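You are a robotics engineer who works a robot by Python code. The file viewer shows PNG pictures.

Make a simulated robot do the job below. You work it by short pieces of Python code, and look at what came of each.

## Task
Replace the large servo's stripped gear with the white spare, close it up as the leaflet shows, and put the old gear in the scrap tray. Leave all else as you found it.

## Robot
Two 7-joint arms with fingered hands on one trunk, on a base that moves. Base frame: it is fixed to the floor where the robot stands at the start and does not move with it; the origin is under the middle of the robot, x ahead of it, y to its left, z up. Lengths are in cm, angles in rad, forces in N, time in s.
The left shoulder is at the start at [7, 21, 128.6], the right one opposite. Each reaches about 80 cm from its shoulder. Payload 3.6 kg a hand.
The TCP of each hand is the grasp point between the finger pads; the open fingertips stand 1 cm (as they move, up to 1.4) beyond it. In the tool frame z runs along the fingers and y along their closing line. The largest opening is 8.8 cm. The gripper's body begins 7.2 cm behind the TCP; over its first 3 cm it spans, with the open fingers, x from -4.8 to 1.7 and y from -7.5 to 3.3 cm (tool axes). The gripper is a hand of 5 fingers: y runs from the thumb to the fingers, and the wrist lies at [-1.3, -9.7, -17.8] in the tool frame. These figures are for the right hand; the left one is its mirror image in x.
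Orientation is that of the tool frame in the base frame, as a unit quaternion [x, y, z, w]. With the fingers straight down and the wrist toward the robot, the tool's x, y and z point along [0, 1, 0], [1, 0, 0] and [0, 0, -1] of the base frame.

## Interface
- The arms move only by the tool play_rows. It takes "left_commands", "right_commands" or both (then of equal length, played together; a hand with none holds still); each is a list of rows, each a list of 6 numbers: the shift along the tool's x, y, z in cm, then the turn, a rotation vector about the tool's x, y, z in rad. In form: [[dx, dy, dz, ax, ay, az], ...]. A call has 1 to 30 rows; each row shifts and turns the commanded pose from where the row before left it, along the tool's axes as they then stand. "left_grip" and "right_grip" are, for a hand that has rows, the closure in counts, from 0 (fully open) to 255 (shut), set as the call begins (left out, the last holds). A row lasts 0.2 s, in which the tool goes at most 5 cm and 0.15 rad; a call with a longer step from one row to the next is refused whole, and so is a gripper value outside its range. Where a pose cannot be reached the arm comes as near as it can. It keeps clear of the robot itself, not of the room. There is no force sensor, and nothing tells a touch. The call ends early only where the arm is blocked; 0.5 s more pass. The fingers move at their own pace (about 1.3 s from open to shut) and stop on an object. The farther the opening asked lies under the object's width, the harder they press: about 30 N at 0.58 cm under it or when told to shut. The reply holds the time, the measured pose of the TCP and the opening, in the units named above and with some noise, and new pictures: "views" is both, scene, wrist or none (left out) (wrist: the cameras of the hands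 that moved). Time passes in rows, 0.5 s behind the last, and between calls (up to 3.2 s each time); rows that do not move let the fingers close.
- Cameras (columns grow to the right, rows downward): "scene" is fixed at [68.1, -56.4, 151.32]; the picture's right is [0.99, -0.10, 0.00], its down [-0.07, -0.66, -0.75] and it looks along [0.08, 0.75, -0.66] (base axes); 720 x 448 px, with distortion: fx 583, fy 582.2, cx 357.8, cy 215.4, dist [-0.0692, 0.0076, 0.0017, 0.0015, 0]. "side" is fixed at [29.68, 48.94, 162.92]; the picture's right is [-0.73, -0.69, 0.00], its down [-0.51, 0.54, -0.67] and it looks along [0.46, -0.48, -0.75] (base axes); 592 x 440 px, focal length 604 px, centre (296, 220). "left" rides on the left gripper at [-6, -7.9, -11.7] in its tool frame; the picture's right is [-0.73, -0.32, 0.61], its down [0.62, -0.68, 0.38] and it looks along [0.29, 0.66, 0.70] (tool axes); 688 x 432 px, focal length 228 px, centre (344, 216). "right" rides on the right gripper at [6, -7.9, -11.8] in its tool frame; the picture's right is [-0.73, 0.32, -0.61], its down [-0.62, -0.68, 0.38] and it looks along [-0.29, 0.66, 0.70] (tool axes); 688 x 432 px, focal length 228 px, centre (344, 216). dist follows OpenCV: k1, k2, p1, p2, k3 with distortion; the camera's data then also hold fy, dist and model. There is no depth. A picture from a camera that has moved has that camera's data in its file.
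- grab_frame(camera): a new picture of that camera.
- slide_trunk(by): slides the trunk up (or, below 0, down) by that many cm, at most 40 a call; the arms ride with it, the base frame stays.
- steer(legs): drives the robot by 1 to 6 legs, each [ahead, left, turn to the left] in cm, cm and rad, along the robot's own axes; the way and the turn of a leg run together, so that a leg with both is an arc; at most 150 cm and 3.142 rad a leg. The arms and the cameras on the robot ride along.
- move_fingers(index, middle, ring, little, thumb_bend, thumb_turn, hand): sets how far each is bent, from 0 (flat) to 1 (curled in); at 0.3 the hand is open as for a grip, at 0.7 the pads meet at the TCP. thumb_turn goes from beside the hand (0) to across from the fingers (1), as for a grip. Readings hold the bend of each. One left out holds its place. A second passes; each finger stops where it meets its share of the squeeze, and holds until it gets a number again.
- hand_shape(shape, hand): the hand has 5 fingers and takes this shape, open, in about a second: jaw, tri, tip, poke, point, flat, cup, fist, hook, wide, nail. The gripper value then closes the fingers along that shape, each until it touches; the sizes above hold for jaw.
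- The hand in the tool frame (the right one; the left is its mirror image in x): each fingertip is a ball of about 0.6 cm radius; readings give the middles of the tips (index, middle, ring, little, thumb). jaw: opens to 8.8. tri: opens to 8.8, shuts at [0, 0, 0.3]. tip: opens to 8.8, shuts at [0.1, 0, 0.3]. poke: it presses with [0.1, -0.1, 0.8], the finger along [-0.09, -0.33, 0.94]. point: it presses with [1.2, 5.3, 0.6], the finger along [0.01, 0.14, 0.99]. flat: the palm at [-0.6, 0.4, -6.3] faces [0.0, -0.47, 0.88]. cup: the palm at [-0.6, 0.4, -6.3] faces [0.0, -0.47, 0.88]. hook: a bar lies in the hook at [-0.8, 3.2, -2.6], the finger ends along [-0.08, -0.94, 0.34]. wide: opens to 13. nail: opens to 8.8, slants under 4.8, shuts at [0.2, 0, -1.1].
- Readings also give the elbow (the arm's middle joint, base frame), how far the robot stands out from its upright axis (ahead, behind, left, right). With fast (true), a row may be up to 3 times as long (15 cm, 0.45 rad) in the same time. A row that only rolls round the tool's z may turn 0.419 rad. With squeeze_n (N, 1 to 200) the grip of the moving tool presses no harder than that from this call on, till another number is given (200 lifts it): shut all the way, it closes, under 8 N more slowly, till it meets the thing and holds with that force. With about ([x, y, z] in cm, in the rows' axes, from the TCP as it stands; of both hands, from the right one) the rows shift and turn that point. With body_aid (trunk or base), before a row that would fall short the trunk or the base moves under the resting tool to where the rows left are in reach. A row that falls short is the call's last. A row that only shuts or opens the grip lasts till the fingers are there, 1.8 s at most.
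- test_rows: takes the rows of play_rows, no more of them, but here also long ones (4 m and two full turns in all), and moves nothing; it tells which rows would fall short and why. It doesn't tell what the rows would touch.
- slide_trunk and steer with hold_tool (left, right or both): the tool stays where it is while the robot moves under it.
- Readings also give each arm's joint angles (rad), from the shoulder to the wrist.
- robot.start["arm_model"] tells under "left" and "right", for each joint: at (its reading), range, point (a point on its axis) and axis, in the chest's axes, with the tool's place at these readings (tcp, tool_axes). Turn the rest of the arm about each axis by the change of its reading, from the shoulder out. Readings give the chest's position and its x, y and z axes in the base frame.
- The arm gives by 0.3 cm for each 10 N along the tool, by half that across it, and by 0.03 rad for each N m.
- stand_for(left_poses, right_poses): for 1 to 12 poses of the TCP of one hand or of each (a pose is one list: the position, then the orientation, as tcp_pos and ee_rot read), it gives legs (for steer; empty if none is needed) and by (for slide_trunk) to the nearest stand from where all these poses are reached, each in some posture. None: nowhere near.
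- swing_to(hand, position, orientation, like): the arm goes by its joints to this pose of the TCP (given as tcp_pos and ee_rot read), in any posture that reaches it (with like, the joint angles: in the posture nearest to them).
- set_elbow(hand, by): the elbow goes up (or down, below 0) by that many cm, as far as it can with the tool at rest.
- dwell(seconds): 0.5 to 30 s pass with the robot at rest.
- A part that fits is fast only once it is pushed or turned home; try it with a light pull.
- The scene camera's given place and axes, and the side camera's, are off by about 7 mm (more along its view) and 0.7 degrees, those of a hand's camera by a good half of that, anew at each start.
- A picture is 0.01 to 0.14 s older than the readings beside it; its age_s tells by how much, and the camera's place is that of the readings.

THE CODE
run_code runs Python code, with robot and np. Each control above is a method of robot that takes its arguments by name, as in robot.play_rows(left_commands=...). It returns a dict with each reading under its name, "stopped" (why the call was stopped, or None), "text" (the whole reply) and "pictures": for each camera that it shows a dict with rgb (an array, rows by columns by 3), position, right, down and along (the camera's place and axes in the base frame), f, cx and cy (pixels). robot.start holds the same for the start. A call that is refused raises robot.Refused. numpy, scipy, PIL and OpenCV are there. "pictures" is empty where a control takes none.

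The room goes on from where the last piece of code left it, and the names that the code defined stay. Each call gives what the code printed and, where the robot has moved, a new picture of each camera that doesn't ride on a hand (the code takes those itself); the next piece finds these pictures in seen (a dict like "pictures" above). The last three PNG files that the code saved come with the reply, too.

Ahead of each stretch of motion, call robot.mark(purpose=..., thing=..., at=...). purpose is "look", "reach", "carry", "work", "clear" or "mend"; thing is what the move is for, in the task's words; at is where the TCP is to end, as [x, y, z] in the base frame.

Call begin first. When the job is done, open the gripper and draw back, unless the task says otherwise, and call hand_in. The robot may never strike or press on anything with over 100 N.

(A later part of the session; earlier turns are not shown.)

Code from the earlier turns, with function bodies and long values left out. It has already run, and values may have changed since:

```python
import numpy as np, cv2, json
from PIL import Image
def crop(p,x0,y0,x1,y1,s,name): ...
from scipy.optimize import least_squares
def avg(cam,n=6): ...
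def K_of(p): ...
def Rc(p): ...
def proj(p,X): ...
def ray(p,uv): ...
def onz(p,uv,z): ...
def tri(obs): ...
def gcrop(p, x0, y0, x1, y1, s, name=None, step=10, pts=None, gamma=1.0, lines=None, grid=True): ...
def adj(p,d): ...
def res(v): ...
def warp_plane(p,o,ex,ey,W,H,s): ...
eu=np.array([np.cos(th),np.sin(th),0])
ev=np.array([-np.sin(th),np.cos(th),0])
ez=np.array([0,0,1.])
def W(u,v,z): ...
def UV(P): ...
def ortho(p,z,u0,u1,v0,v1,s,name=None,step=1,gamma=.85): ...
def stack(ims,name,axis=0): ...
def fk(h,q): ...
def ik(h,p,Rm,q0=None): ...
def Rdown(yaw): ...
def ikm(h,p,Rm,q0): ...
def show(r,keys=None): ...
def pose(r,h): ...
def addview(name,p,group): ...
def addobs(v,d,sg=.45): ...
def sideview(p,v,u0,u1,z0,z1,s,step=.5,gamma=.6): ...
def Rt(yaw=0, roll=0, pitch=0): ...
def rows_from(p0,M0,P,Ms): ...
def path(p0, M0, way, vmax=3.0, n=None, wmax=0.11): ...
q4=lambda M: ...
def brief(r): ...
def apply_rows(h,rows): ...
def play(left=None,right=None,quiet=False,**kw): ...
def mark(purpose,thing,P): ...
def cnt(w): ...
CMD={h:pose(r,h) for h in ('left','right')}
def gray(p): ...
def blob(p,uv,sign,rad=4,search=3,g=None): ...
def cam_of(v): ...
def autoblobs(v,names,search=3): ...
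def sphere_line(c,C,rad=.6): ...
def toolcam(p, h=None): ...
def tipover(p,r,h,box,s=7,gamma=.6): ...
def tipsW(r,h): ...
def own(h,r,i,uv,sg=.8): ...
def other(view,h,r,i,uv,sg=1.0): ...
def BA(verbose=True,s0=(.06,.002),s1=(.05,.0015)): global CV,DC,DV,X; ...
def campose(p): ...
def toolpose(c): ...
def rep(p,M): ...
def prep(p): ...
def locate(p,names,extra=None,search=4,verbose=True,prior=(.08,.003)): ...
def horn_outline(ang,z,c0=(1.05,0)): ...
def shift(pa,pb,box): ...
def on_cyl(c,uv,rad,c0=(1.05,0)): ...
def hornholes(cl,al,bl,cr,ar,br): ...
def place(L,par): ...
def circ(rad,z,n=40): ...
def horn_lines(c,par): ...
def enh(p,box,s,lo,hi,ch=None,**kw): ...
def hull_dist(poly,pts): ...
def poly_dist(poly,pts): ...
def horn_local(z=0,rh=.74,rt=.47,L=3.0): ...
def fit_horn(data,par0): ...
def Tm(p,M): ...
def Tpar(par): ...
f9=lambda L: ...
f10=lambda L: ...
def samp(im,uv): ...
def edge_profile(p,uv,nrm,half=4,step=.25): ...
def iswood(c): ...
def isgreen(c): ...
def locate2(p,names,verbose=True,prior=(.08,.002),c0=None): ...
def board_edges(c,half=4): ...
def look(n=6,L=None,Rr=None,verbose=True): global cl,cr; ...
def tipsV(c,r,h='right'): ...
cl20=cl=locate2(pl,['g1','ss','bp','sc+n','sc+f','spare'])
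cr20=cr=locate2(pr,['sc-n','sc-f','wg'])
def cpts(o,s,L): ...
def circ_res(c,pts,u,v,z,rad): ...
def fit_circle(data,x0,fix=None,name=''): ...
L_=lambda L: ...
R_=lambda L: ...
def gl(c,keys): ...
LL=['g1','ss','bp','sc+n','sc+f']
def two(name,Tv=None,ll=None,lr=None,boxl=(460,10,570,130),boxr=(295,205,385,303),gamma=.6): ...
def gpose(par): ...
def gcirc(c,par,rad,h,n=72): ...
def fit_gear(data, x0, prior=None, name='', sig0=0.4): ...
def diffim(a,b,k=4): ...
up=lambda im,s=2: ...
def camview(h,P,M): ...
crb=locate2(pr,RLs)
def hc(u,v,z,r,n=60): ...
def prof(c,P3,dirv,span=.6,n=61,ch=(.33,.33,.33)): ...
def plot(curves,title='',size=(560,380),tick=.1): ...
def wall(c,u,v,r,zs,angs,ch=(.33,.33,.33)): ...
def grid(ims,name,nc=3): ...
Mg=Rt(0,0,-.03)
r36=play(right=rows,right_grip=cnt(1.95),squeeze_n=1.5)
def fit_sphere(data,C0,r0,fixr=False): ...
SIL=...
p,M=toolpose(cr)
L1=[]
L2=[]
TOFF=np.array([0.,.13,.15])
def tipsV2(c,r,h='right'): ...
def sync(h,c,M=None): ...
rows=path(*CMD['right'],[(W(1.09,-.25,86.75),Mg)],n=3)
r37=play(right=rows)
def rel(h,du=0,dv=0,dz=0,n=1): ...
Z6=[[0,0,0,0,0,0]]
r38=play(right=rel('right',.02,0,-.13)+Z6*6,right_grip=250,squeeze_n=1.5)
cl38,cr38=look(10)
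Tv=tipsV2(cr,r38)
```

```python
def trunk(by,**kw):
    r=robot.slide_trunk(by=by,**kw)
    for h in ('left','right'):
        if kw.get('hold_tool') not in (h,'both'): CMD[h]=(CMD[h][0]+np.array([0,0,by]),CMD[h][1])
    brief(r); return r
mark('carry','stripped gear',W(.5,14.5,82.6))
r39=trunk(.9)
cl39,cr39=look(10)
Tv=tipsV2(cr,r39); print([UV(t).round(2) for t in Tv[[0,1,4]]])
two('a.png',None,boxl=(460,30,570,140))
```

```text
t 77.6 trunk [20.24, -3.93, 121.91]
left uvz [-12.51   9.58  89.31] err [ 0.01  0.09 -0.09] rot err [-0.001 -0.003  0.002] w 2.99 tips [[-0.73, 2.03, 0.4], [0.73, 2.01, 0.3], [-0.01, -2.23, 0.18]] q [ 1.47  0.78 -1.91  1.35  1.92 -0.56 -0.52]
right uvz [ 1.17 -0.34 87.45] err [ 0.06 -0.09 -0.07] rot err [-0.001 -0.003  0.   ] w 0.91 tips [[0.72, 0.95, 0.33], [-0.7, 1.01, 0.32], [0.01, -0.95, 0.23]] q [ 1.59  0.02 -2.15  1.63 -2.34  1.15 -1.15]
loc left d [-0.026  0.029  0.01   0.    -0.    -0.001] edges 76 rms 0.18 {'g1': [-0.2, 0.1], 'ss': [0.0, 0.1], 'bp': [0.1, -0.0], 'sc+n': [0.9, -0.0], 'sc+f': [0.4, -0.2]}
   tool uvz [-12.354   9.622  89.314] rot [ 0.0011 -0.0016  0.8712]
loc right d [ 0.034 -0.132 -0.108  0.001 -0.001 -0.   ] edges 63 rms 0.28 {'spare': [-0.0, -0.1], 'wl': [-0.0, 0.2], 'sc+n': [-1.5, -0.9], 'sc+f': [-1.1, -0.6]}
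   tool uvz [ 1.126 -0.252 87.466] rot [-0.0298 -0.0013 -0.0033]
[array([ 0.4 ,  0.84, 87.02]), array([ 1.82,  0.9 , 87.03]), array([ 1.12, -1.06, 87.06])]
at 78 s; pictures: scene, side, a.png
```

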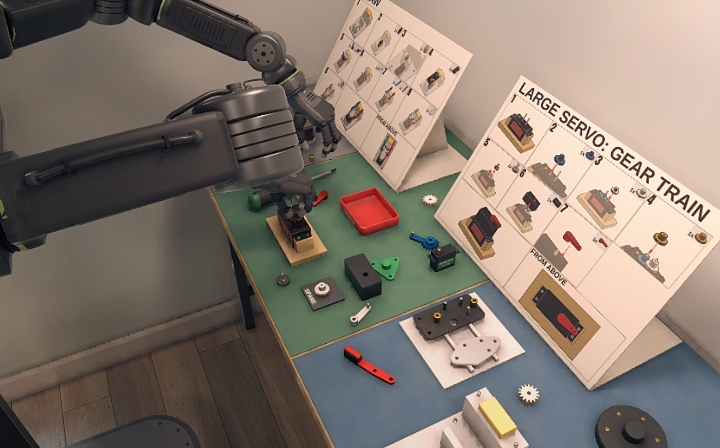

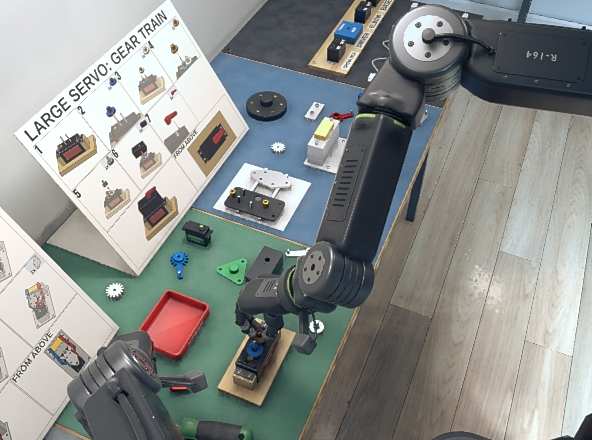

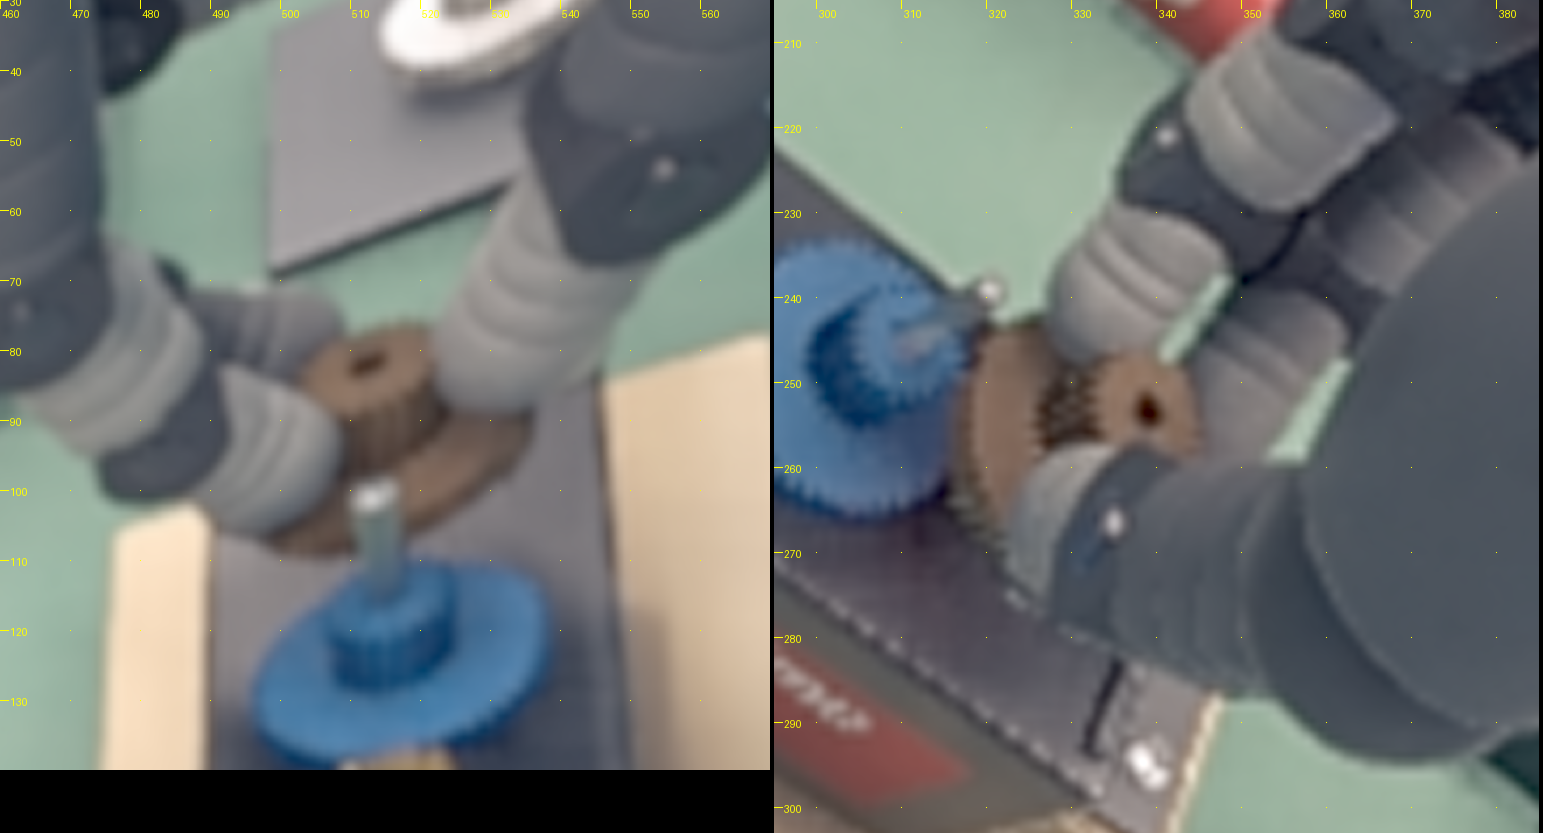

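```python
r40=trunk(2.3)
cl40,cr40=look(10)
two('a.png',None,boxl=(460,30,570,140))
stack([gcrop(c,310,228,360,278,12,gamma=.6) for c in (cr38,cr39,cr40)],'b.png',1)
```

```text
t 78.7 trunk [20.18, -3.9, 124.71]
left uvz [-12.41   9.59  91.5 ] err [ 0.11  0.11 -0.2 ] rot err [-0.003 -0.002 -0.003] w 2.99 tips [[-0.73, 2.03, 0.4], [0.73, 2.01, 0.3], [-0.01, -2.23, 0.18]] q [ 1.47  0.77 -1.92  1.35  1.93 -0.55 -0.52]
right uvz [ 1.08 -0.22 89.66] err [-0.03  0.03 -0.16] rot err [ 0.    -0.001 -0.004] w 0.92 tips [[0.72, 0.95, 0.33], [-0.7, 1.01, 0.32], [0.01, -0.95, 0.23]] q [ 1.58  0.02 -2.15  1.63 -2.35  1.15 -1.15]
loc left d [ 0.074 -0.044  0.055  0.002 -0.002 -0.   ] edges 81 rms 0.12 {'g1': [-0.1, -0.1], 'ss': [0.4, 0.2], 'bp': [0.1, 0.4], 'sc+n': [1.0, -0.4], 'sc+f': [0.2, -0.3]}
   tool uvz [-12.378   9.679  91.586] rot [ 0.0019 -0.0041  0.8709]
loc right d [ 0.013 -0.045  0.035  0.    -0.001 -0.   ] edges 68 rms 0.14 {'spare': [-0.1, -0.1], 'wl': [-0.0, 0.2], 'sc+n': [-0.7, -0.4], 'sc+f': [-0.3, 0.1]}
   tool uvz [ 1.081 -0.228 89.811] rot [-0.0287 -0.001  -0.0039]
at 79 s; pictures: scene, side, a.png, b.png
```

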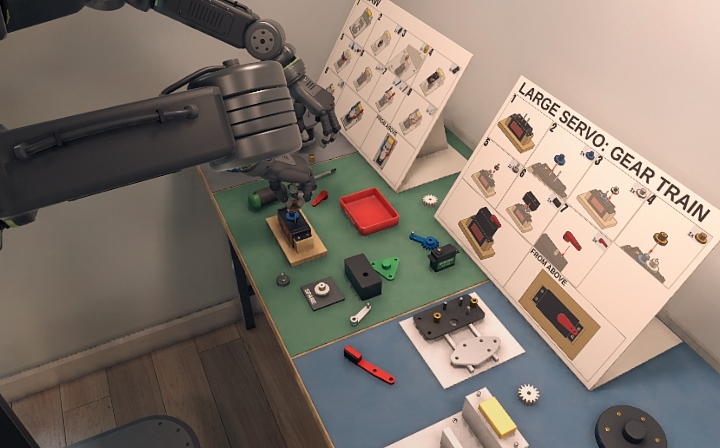

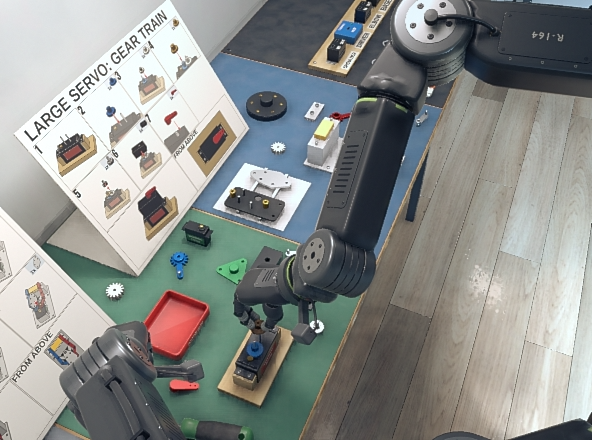

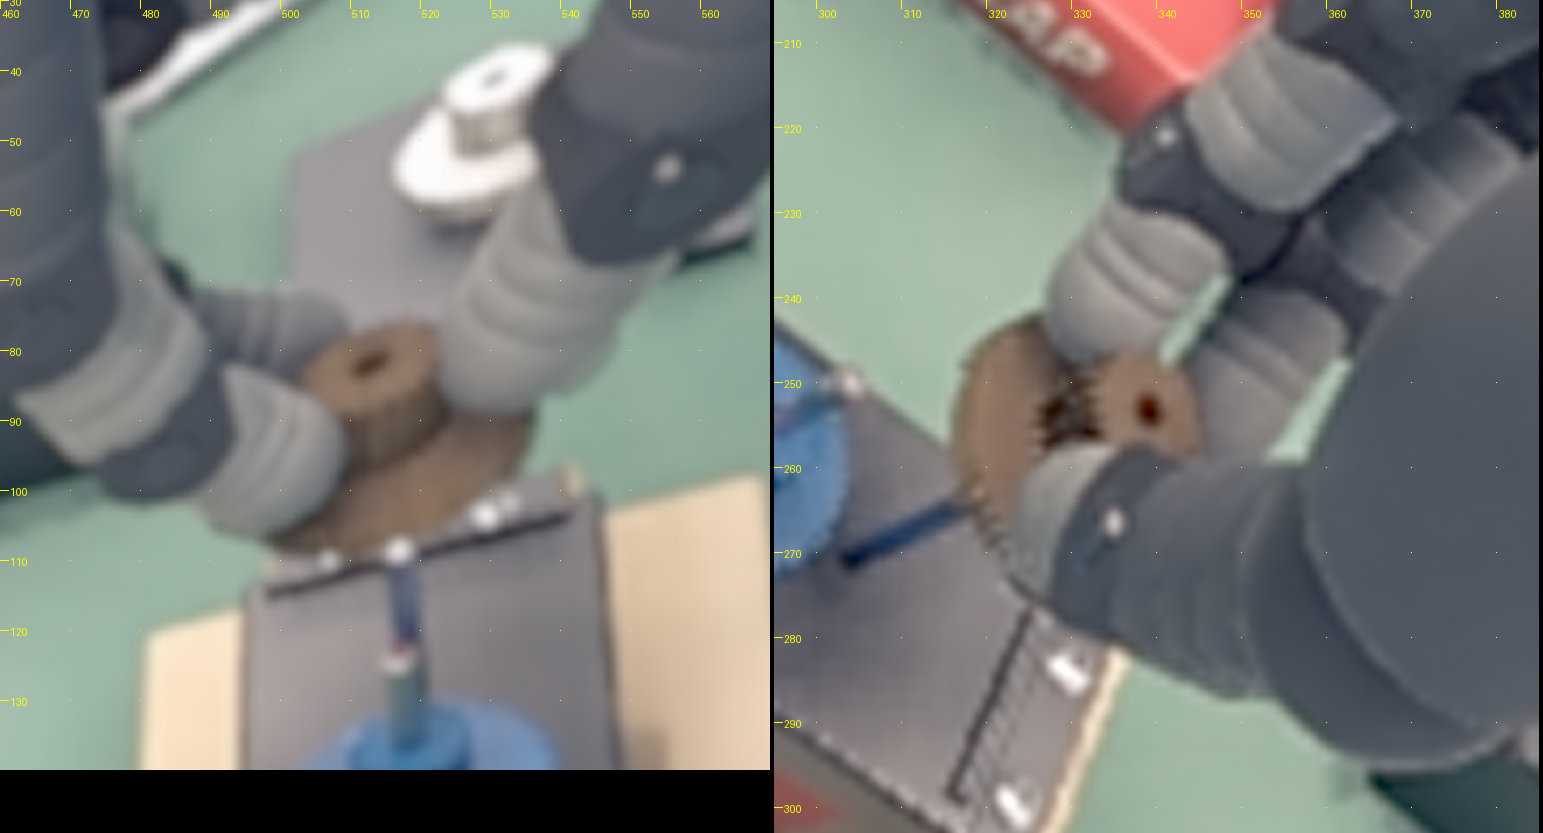

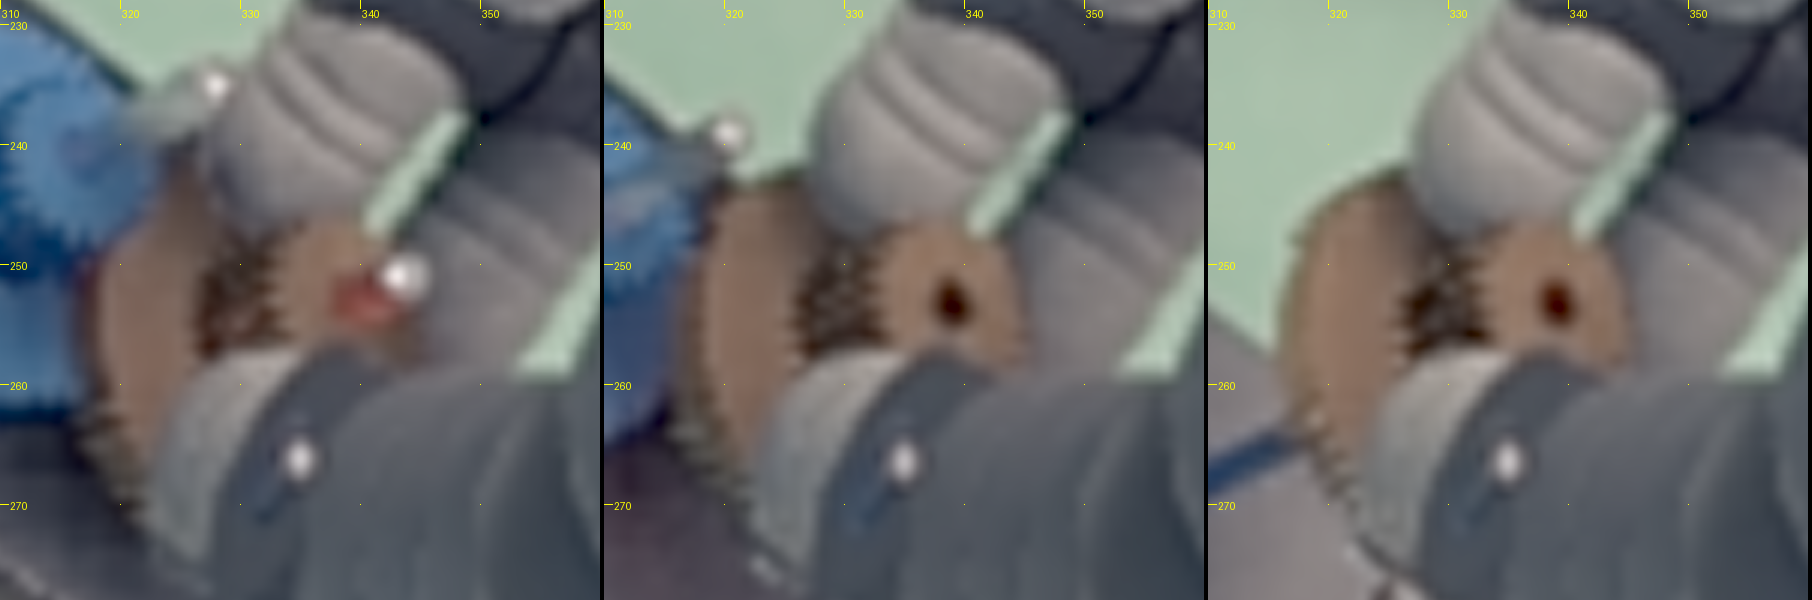

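```python
REF_OLD=dict(cr=cr40,cl=cl40,cr39=cr39,cl39=cl39)
def rect(u0,u1,v0,v1,z): return np.array([W(u0,v0,z),W(u1,v0,z),W(u1,v1,z),W(u0,v1,z),W(u0,v0,z)])
a=gcrop(cl,320,120,440,240,7,gamma=.7); b=gcrop(crb,270,125,360,210,9.5,gamma=.7)
stack([a,b],'a.png',1)
sync('right',cr)
rowsT=path(*CMD['right'],[(W(1.6,6,89.3),Mg),(W(1.8,13.6,85.5),Mg),(W(1.8,14.2,82.45),Mg)],vmax=2.6)
print(len(rowsT)); print(robot.test_rows(right_commands=rowsT)['text'])
```

```text
9
every row is in reach
right fingertips at the last pose, as now bent (base frame): [[79.3, 24.4, 82.2], [79.7, 23.0, 82.2], [78.6, 21.1, 87.3], [78.8, 20.2, 87.9], [77.8, 23.1, 82.3]]
at 79 s; pictures: scene, side, a.png
```

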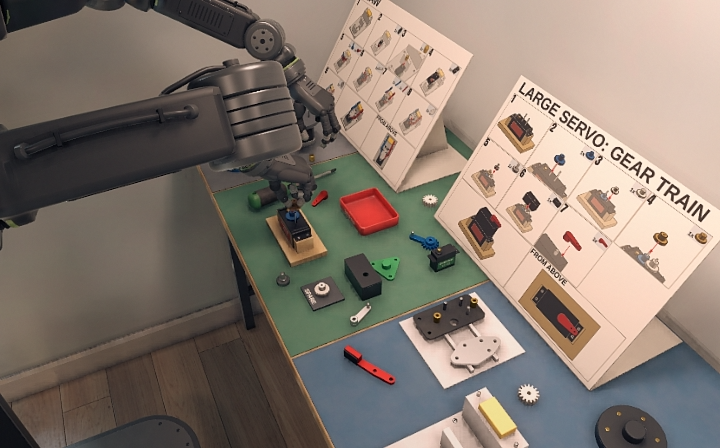

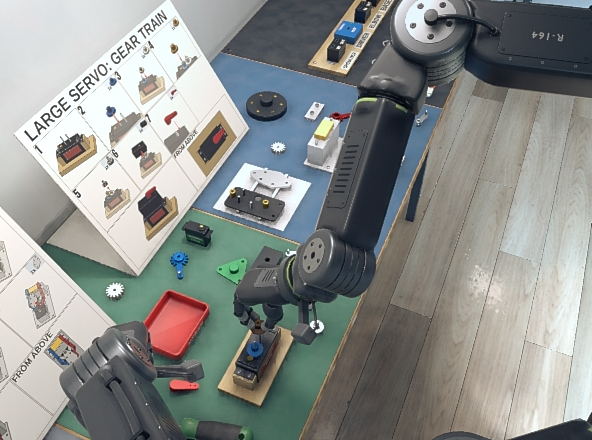

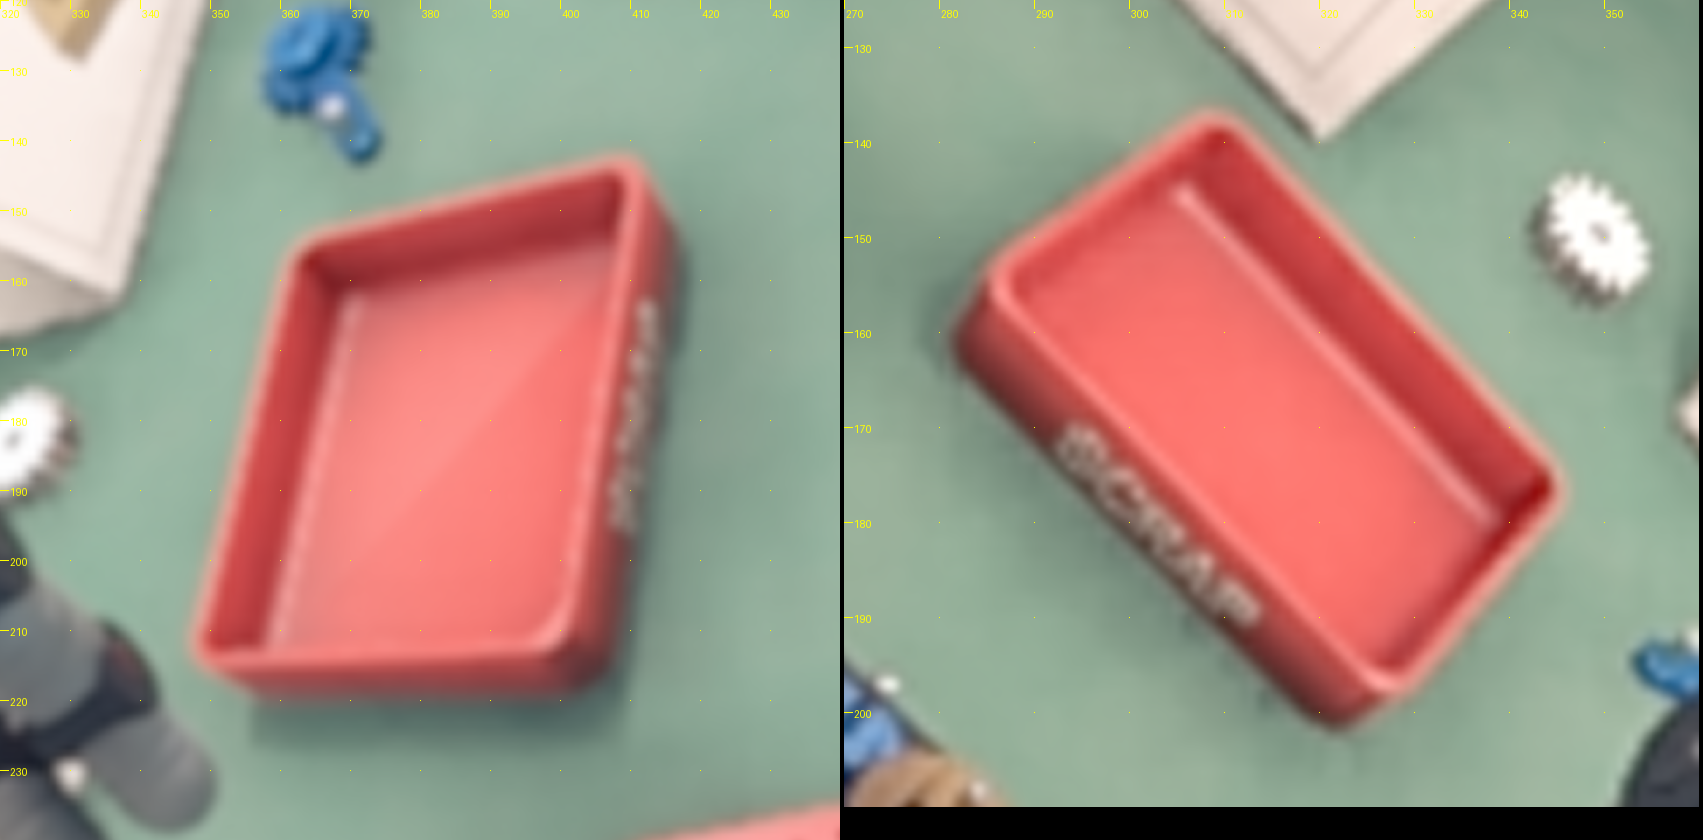

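```python
for nm,a_,b_ in [('far right rim',(363,155.5),(344.8,176.3)),('near right rim',(409.8,143.5),(327.3,197.5)),('far left rim',(348.8,212.5),(309,137.8)),('near left rim',(399,211.5),(286,154)),('floor far right',(370.5,163),(338,179.5))]:
    Xp,e=tri([(cl,np.array(a_)),(crb,np.array(b_))]); print(nm,UV(Xp).round(2),e)
for q in [(338,179.5),(305.5,145.5)]: print(UV(onz(crb,q,80.25)).round(2))
```

```text
far right rim [ 4.87 18.48 81.89] [ 0.1  0.1  0.1 -0.1]
near right rim [ 4.88 11.16 81.96] [ 0.1  0.1  0.1 -0.1]
far left rim [-4.53 18.25 82.18] [ 0.4  0.3  0.6 -0.3]
near left rim [-4.65 11.06 82.13] [-0.3 -0.2 -0.5  0.2]
floor far right [ 4.44 18.02 80.42] [-0.1 -0.1 -0.2  0.1]
[ 4.48 18.28 80.25]
[-4.2  18.19 80.25]
at 79 s; pictures: none, as the robot has not moved
```

```python
mark('carry','stripped gear',W(1.5,14.4,82.3))
rowsT=path(*CMD['right'],[(W(1.3,6,89.3),Mg),(W(1.5,13.8,85.6),Mg),(W(1.5,14.4,82.35),Mg)],vmax=2.2)
r41=play(right=rowsT)
pl=avg('left',6); pr=avg('right',6)
cl41=locate2(pl,LL); cr41=prep(pr)
stack([gcrop(cl41,330,120,440,230,7,gamma=.7),gcrop(cr41,295,205,385,295,8.5,gamma=.7)],'a.png',1)
```

```text
t 81.5 trunk [20.27, -3.95, 124.46]
left uvz [-12.4    9.58  91.54] err [ 0.13  0.09 -0.16] rot err [-0.001 -0.003  0.002] w 2.99 tips [[-0.73, 2.03, 0.4], [0.73, 2.01, 0.3], [-0.01, -2.23, 0.18]] q [ 1.48  0.78 -1.92  1.35  1.93 -0.55 -0.52]
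right uvz [ 1.43 14.68 82.3 ] err [-0.07  0.28 -0.05] rot err [ 0.003 -0.    -0.003] w 0.91 tips [[0.72, 0.95, 0.33], [-0.7, 1.01, 0.32], [0.01, -0.95, 0.23]] q [ 1.15 -0.21 -1.78  0.51 -2.37  0.77 -1.94]
loc left d [ 0.094 -0.001  0.023  0.001 -0.    -0.   ] edges 81 rms 0.11 {'sc+n': [0.8, -0.5], 'sc+f': [0.4, -0.3]}
   tool uvz [-12.396   9.647  91.639] rot [ 0.0002 -0.0033  0.871 ]
at 82 s; pictures: scene, side, a.png
```

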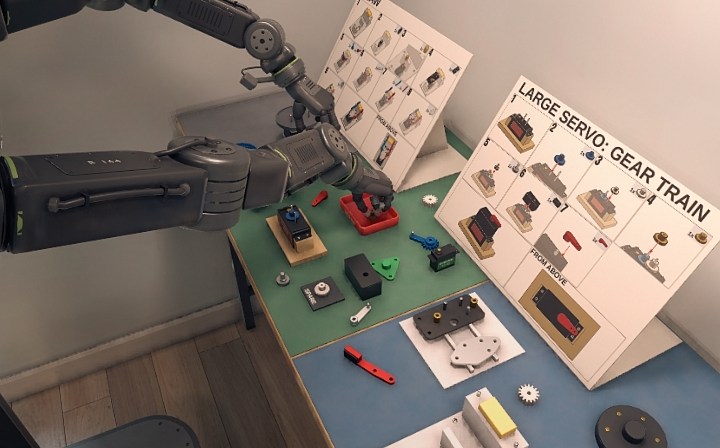

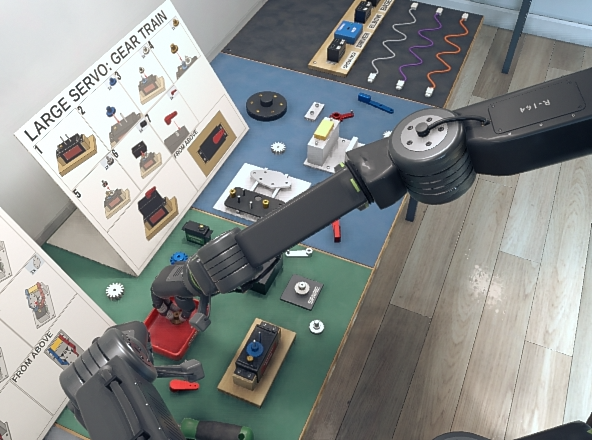

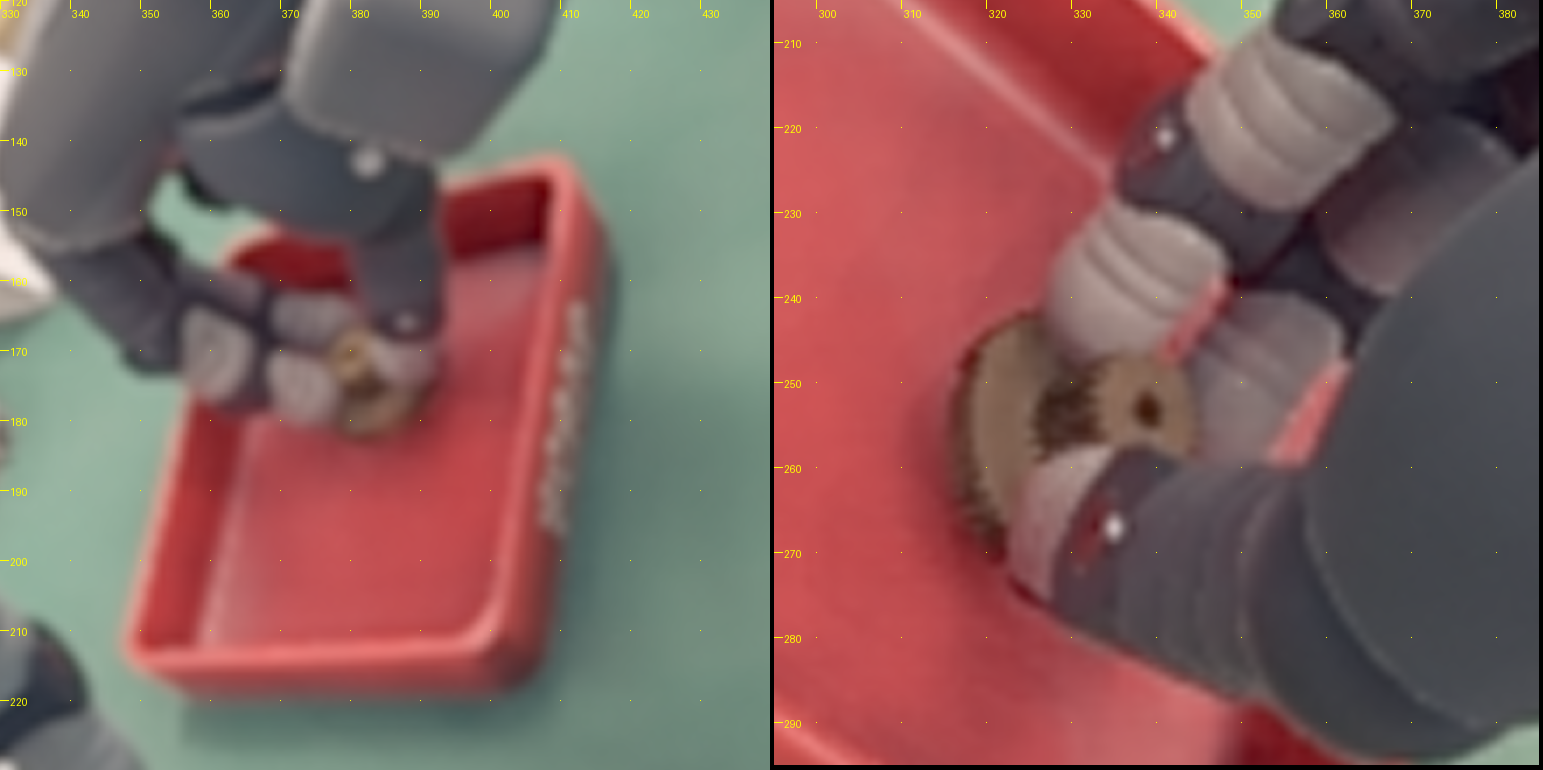

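```python
mark('clear','stripped gear',W(1.5,14.4,86))
r42=play(right=Z6*2,right_grip=cnt(1.95),quiet=True)
SP=np.array([14.457,-1.0,82.18])
mark('reach','white spare gear',W(SP[0]+.02,SP[1]-.28,82.33))
rows=path(*CMD['right'],[(W(1.6,14.2,85.6),Mg),(W(8,6,87.6),Mg),(W(14.0,-.9,86.2),Mg),(W(SP[0]+.02,SP[1]-.28,83.9),Mg)],vmax=3.0)
r43=play(right=rows)
pl=avg('left',10); pr=avg('right',10)
cl=cl43=locate2(pl,LL); cr=cr43=locate2(pr,['wl','wg','sc+n','sc+f'])
stack([gcrop(cl,470,0,570,140,6,gamma=.7),gcrop(cr,295,205,385,295,8.5,gamma=.7)],'a.png',1)
stack([cl['rgb'],cr['rgb']],'b.png')
```

```text
t 87.6 trunk [20.2, -4.02, 124.42]
left uvz [-12.53   9.49  91.67] err [-0.01  0.   -0.03] rot err [-0.001 -0.005 -0.001] w 2.99 tips [[-0.73, 2.03, 0.4], [0.73, 2.01, 0.3], [-0.01, -2.23, 0.18]] q [ 1.48  0.78 -1.92  1.35  1.93 -0.55 -0.52]
right uvz [14.46 -1.25 83.95] err [-0.01  0.03  0.05] rot err [ 0.    -0.001 -0.003] w 2.0 tips [[0.7, 1.61, 0.41], [-0.65, 1.55, 0.32], [-0.04, -1.62, 0.19]] q [ 1.24  0.52 -1.94  1.83 -2.76  1.19 -1.38]
loc left d [ 0.079 -0.045 -0.013  0.002 -0.002  0.   ] edges 81 rms 0.17 {'g1': [0.0, 0.1], 'ss': [0.0, 0.4], 'bp': [-0.2, 0.4], 'sc+n': [0.9, 0.0], 'sc+f': [0.1, -0.2]}
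   tool uvz [-12.355   9.603  91.638] rot [ 0.0012 -0.0039  0.87  ]
loc right d [ 0.022  0.012 -0.052 -0.     0.     0.001] edges 50 rms 0.29 {'wl': [0.4, -0.5], 'sc+n': [0.0, 0.9], 'sc+f': [0.9, 1.6]}
   tool uvz [14.431 -1.33  83.849] rot [-0.0295 -0.0011 -0.004 ]
at 88 s; pictures: scene, side, a.png, b.png
```

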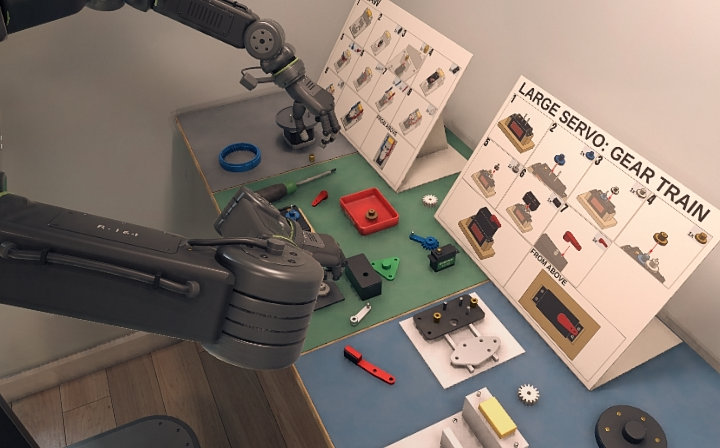

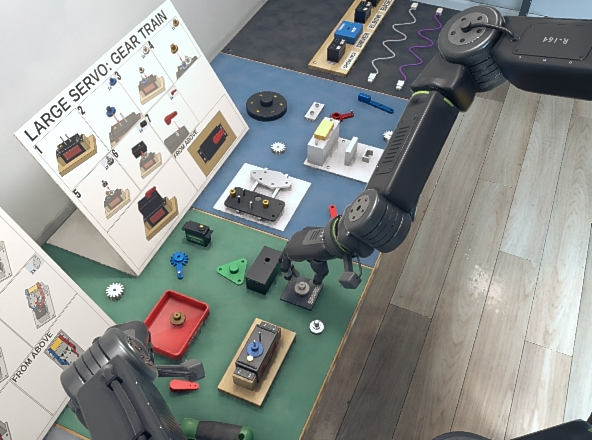

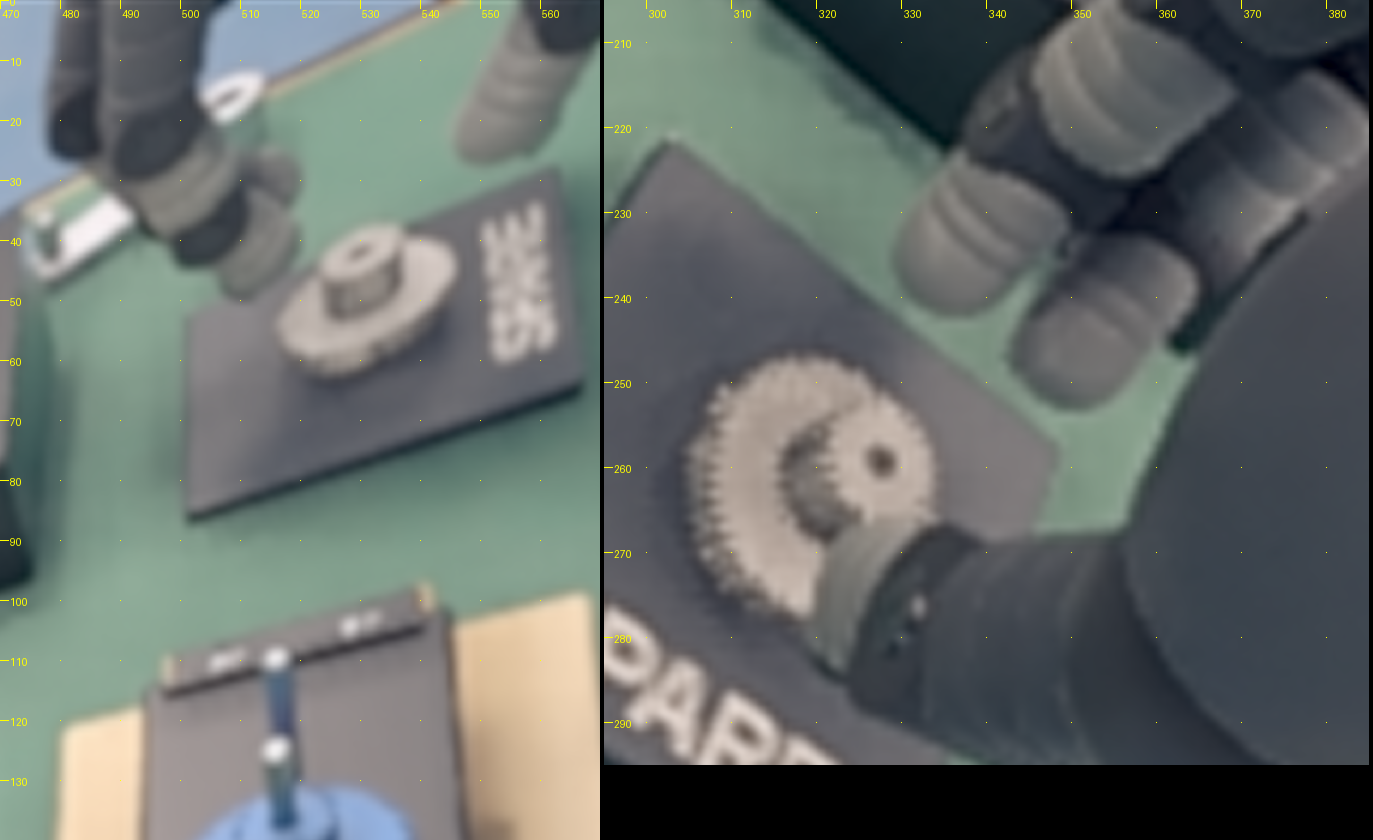

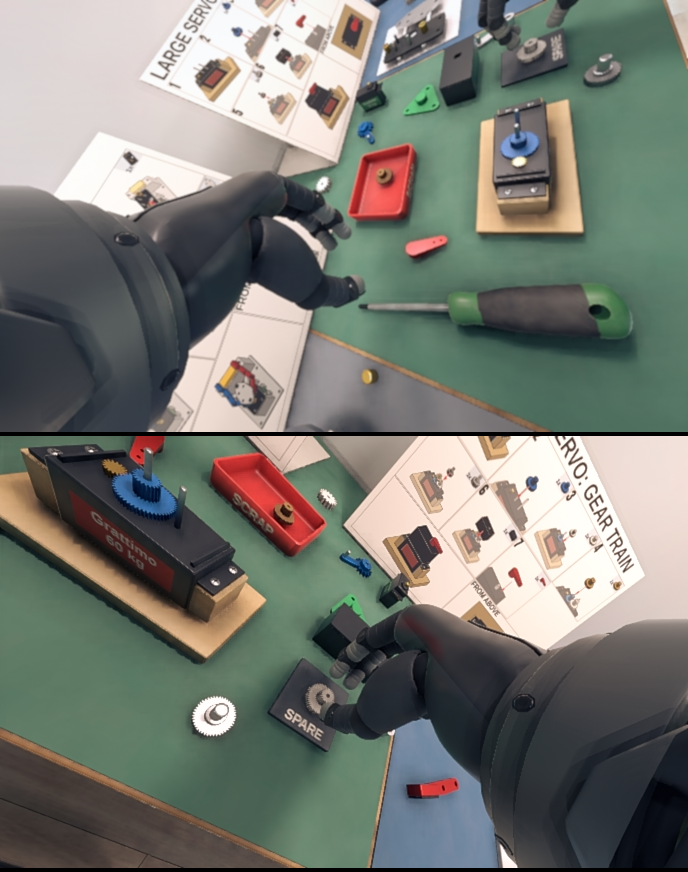

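```python
bR=blob(cr,(327.5,259.2),-1,search=2)[0]; bL=blob(cl,(529.5,42),-1,search=2)[0]; print(bR,bL)
Xp,e=tri([(cl,bL),(cr,bR)]); print(UV(Xp).round(3),e, UV(onz(cr,bR,82.18)).round(3))
# reference: old gear's hole in the hand
hR=blob(cr40,(339.1,253.2),-1,search=2)[0]; hL=blob(cl40,(513,82),-1,search=2)[0]
Xo,e=tri([(cl40,hL),(cr40,hR)]); p,M=toolpose(cr40); HOLE_T=M.T@(Xo-p); print('old hole',hR,UV(Xo).round(3),e,'tool',HOLE_T.round(3))
hR9=blob(cr39,(339.1,253.2),-1,search=2)[0]; hL9=blob(cl39,(512.5,82),-1,search=2)[0]
Xo,e=tri([(cl39,hL9),(cr39,hR9)]); p,M=toolpose(cr39); print('old hole39',hR9,UV(Xo).round(3),e,'tool',(M.T@(Xo-p)).round(3))
a=gcrop(cr,130,0,200,100,10,gamma=.7,step=5,lines=[proj(cr,[W(u,0,84.57),W(u,0,z)]) for u,z in [(-.606,87.3),(1.09,87.0)]]); b=gcrop(cr,130,0,200,100,10,gamma=.7,step=5)
c_=gcrop(cl,500,100,535,150,20,gamma=.7,step=5,pts=proj(cl,[W(-.606,0,87.3),W(1.09,0,87.0),W(1.09,0,84.57)]))
stack([a,b,c_],'a.png',1)
```

```text
[327.60316815 259.27595997] [529.77597446  41.91752757]
[14.487 -0.992 82.147] [ 0.1  0.1  0.1 -0. ] [14.465 -1.023 82.18 ]
old hole [339.09851878 253.23774344] [ 1.064  0.075 89.619] [-0.1 -0.1 -0.1  0. ] tool [0.015 0.298 0.2  ]
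old hole39 [338.99216002 253.29303113] [ 1.102  0.038 87.291] [-0. -0. -0.  0.] tool [0.023 0.285 0.183]
at 88 s; pictures: none, as the robot has not moved
```

```python
stack([a,b,c_],'pins.png',1)
print(Image.open('pins.png').size)
```

```text
(2112, 1000)
at 88 s; pictures: none, as the robot has not moved
```

```python
stack([a,b],'a.png',1); c_.save('b.png')
```

```text
at 88 s; pictures: a.png, b.png
```

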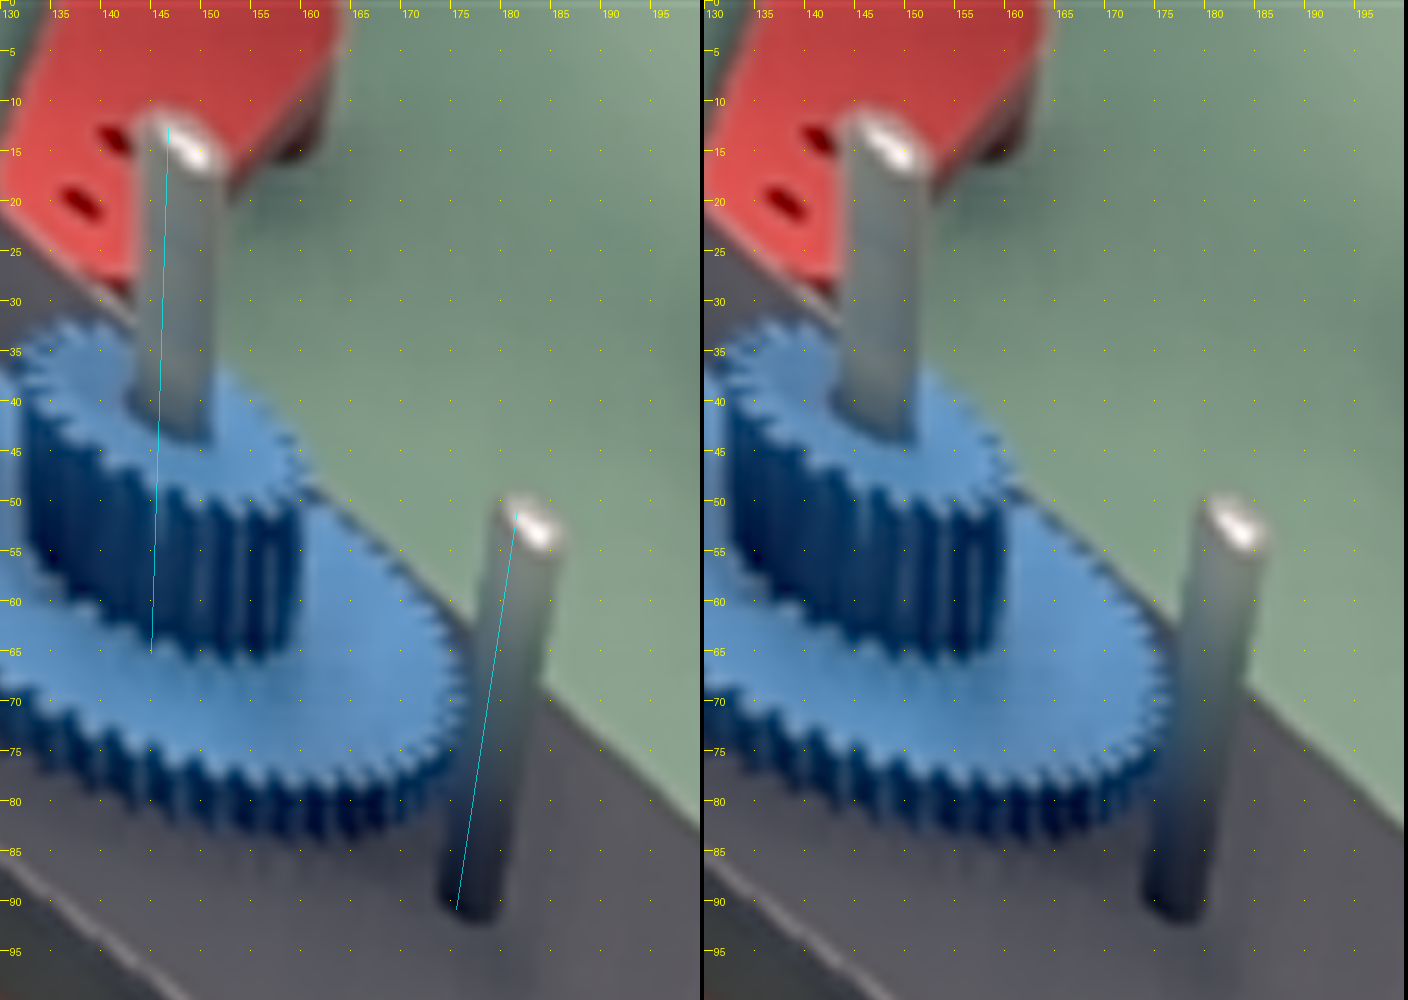

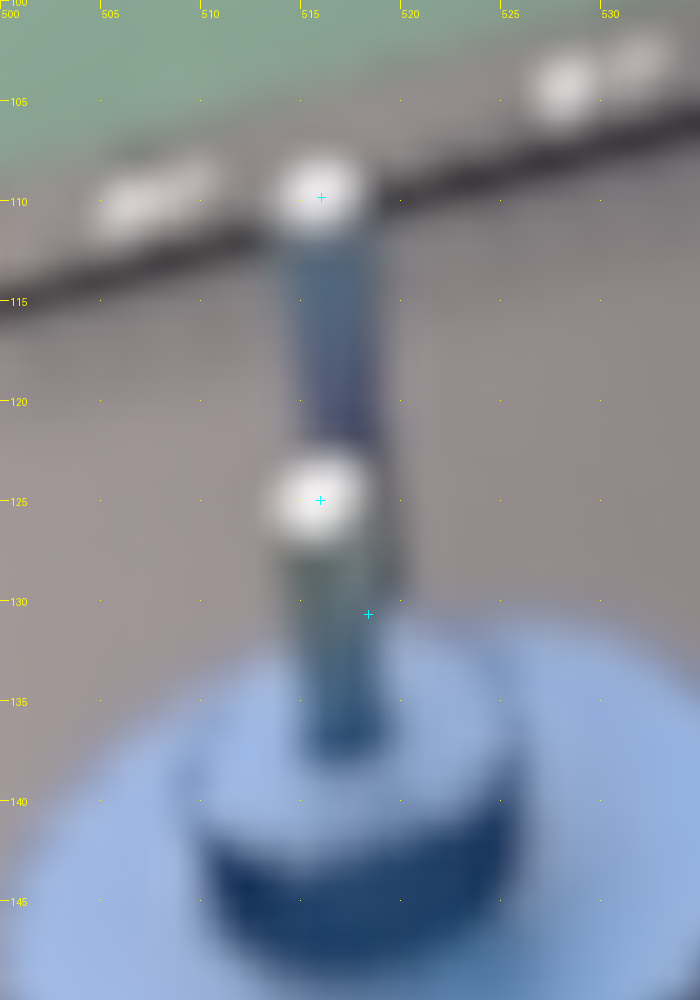

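```python
r44=play(right=rel('right',.07,.04,-1.38,3))
pl=avg('left',10); pr=avg('right',10)
cl=cl44=locate2(pl,LL); cr=cr44=locate2(pr,['wl','wg','sc+n','sc+f'])
def holes(bR0,bL0=None,sg=-1):
    bR=blob(cr,bR0,sg,search=3)[0]
    bL=blob(cl,bL0,sg,search=3)[0]
    Xp,e=tri([(cl,bL),(cr,bR)]); p,M=toolpose(cr); print('px',bR.round(2),bL.round(2),'hole',UV(Xp).round(3),e,'tool',(M.T@(Xp-p)).round(3)); return Xp
Xs=holes(proj(cr,W(14.48,-1,82.15))[0],(529.8,42))
stack([gcrop(cl,490,10,570,80,10,gamma=.7),gcrop(cr,305,220,375,290,10,gamma=.7)],'a.png',1)
```

```text
t 88.7 trunk [20.2, -4.03, 124.42]
left uvz [-12.52   9.49  91.67] err [-0.   -0.   -0.03] rot err [-0.001 -0.005 -0.001] w 2.99 tips [[-0.73, 2.03, 0.4], [0.73, 2.01, 0.3], [-0.01, -2.23, 0.18]] q [ 1.48  0.78 -1.92  1.35  1.93 -0.55 -0.52]
right uvz [14.48 -1.23 82.56] err [-0.06  0.01  0.04] rot err [ 0.    -0.001 -0.003] w 2.0 tips [[0.7, 1.61, 0.41], [-0.65, 1.55, 0.32], [-0.04, -1.62, 0.19]] q [ 1.22  0.51 -1.95  1.79 -2.78  1.16 -1.37]
loc left d [ 0.074 -0.037 -0.015  0.002 -0.002  0.   ] edges 81 rms 0.16 {'g1': [0.0, 0.1], 'ss': [0.0, 0.4], 'bp': [-0.2, 0.4], 'sc+n': [1.0, -0.0], 'sc+f': [-0.0, -0.2]}
   tool uvz [-12.356   9.603  91.64 ] rot [ 0.0011 -0.0038  0.87  ]
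loc right d [-0.033 -0.039  0.061  0.001 -0.001 -0.   ] edges 43 rms 0.17 {'wl': [0.1, 0.0]}
   tool uvz [14.573 -1.36  82.6  ] rot [-0.0283 -0.0013 -0.0035]
px [336.81 253.45] [530.13  41.67] hole [14.526 -1.005 82.155] [-0.1 -0.1 -0.1  0. ] tool [0.046 0.343 0.455]
at 89 s; pictures: scene, side, a.png
```

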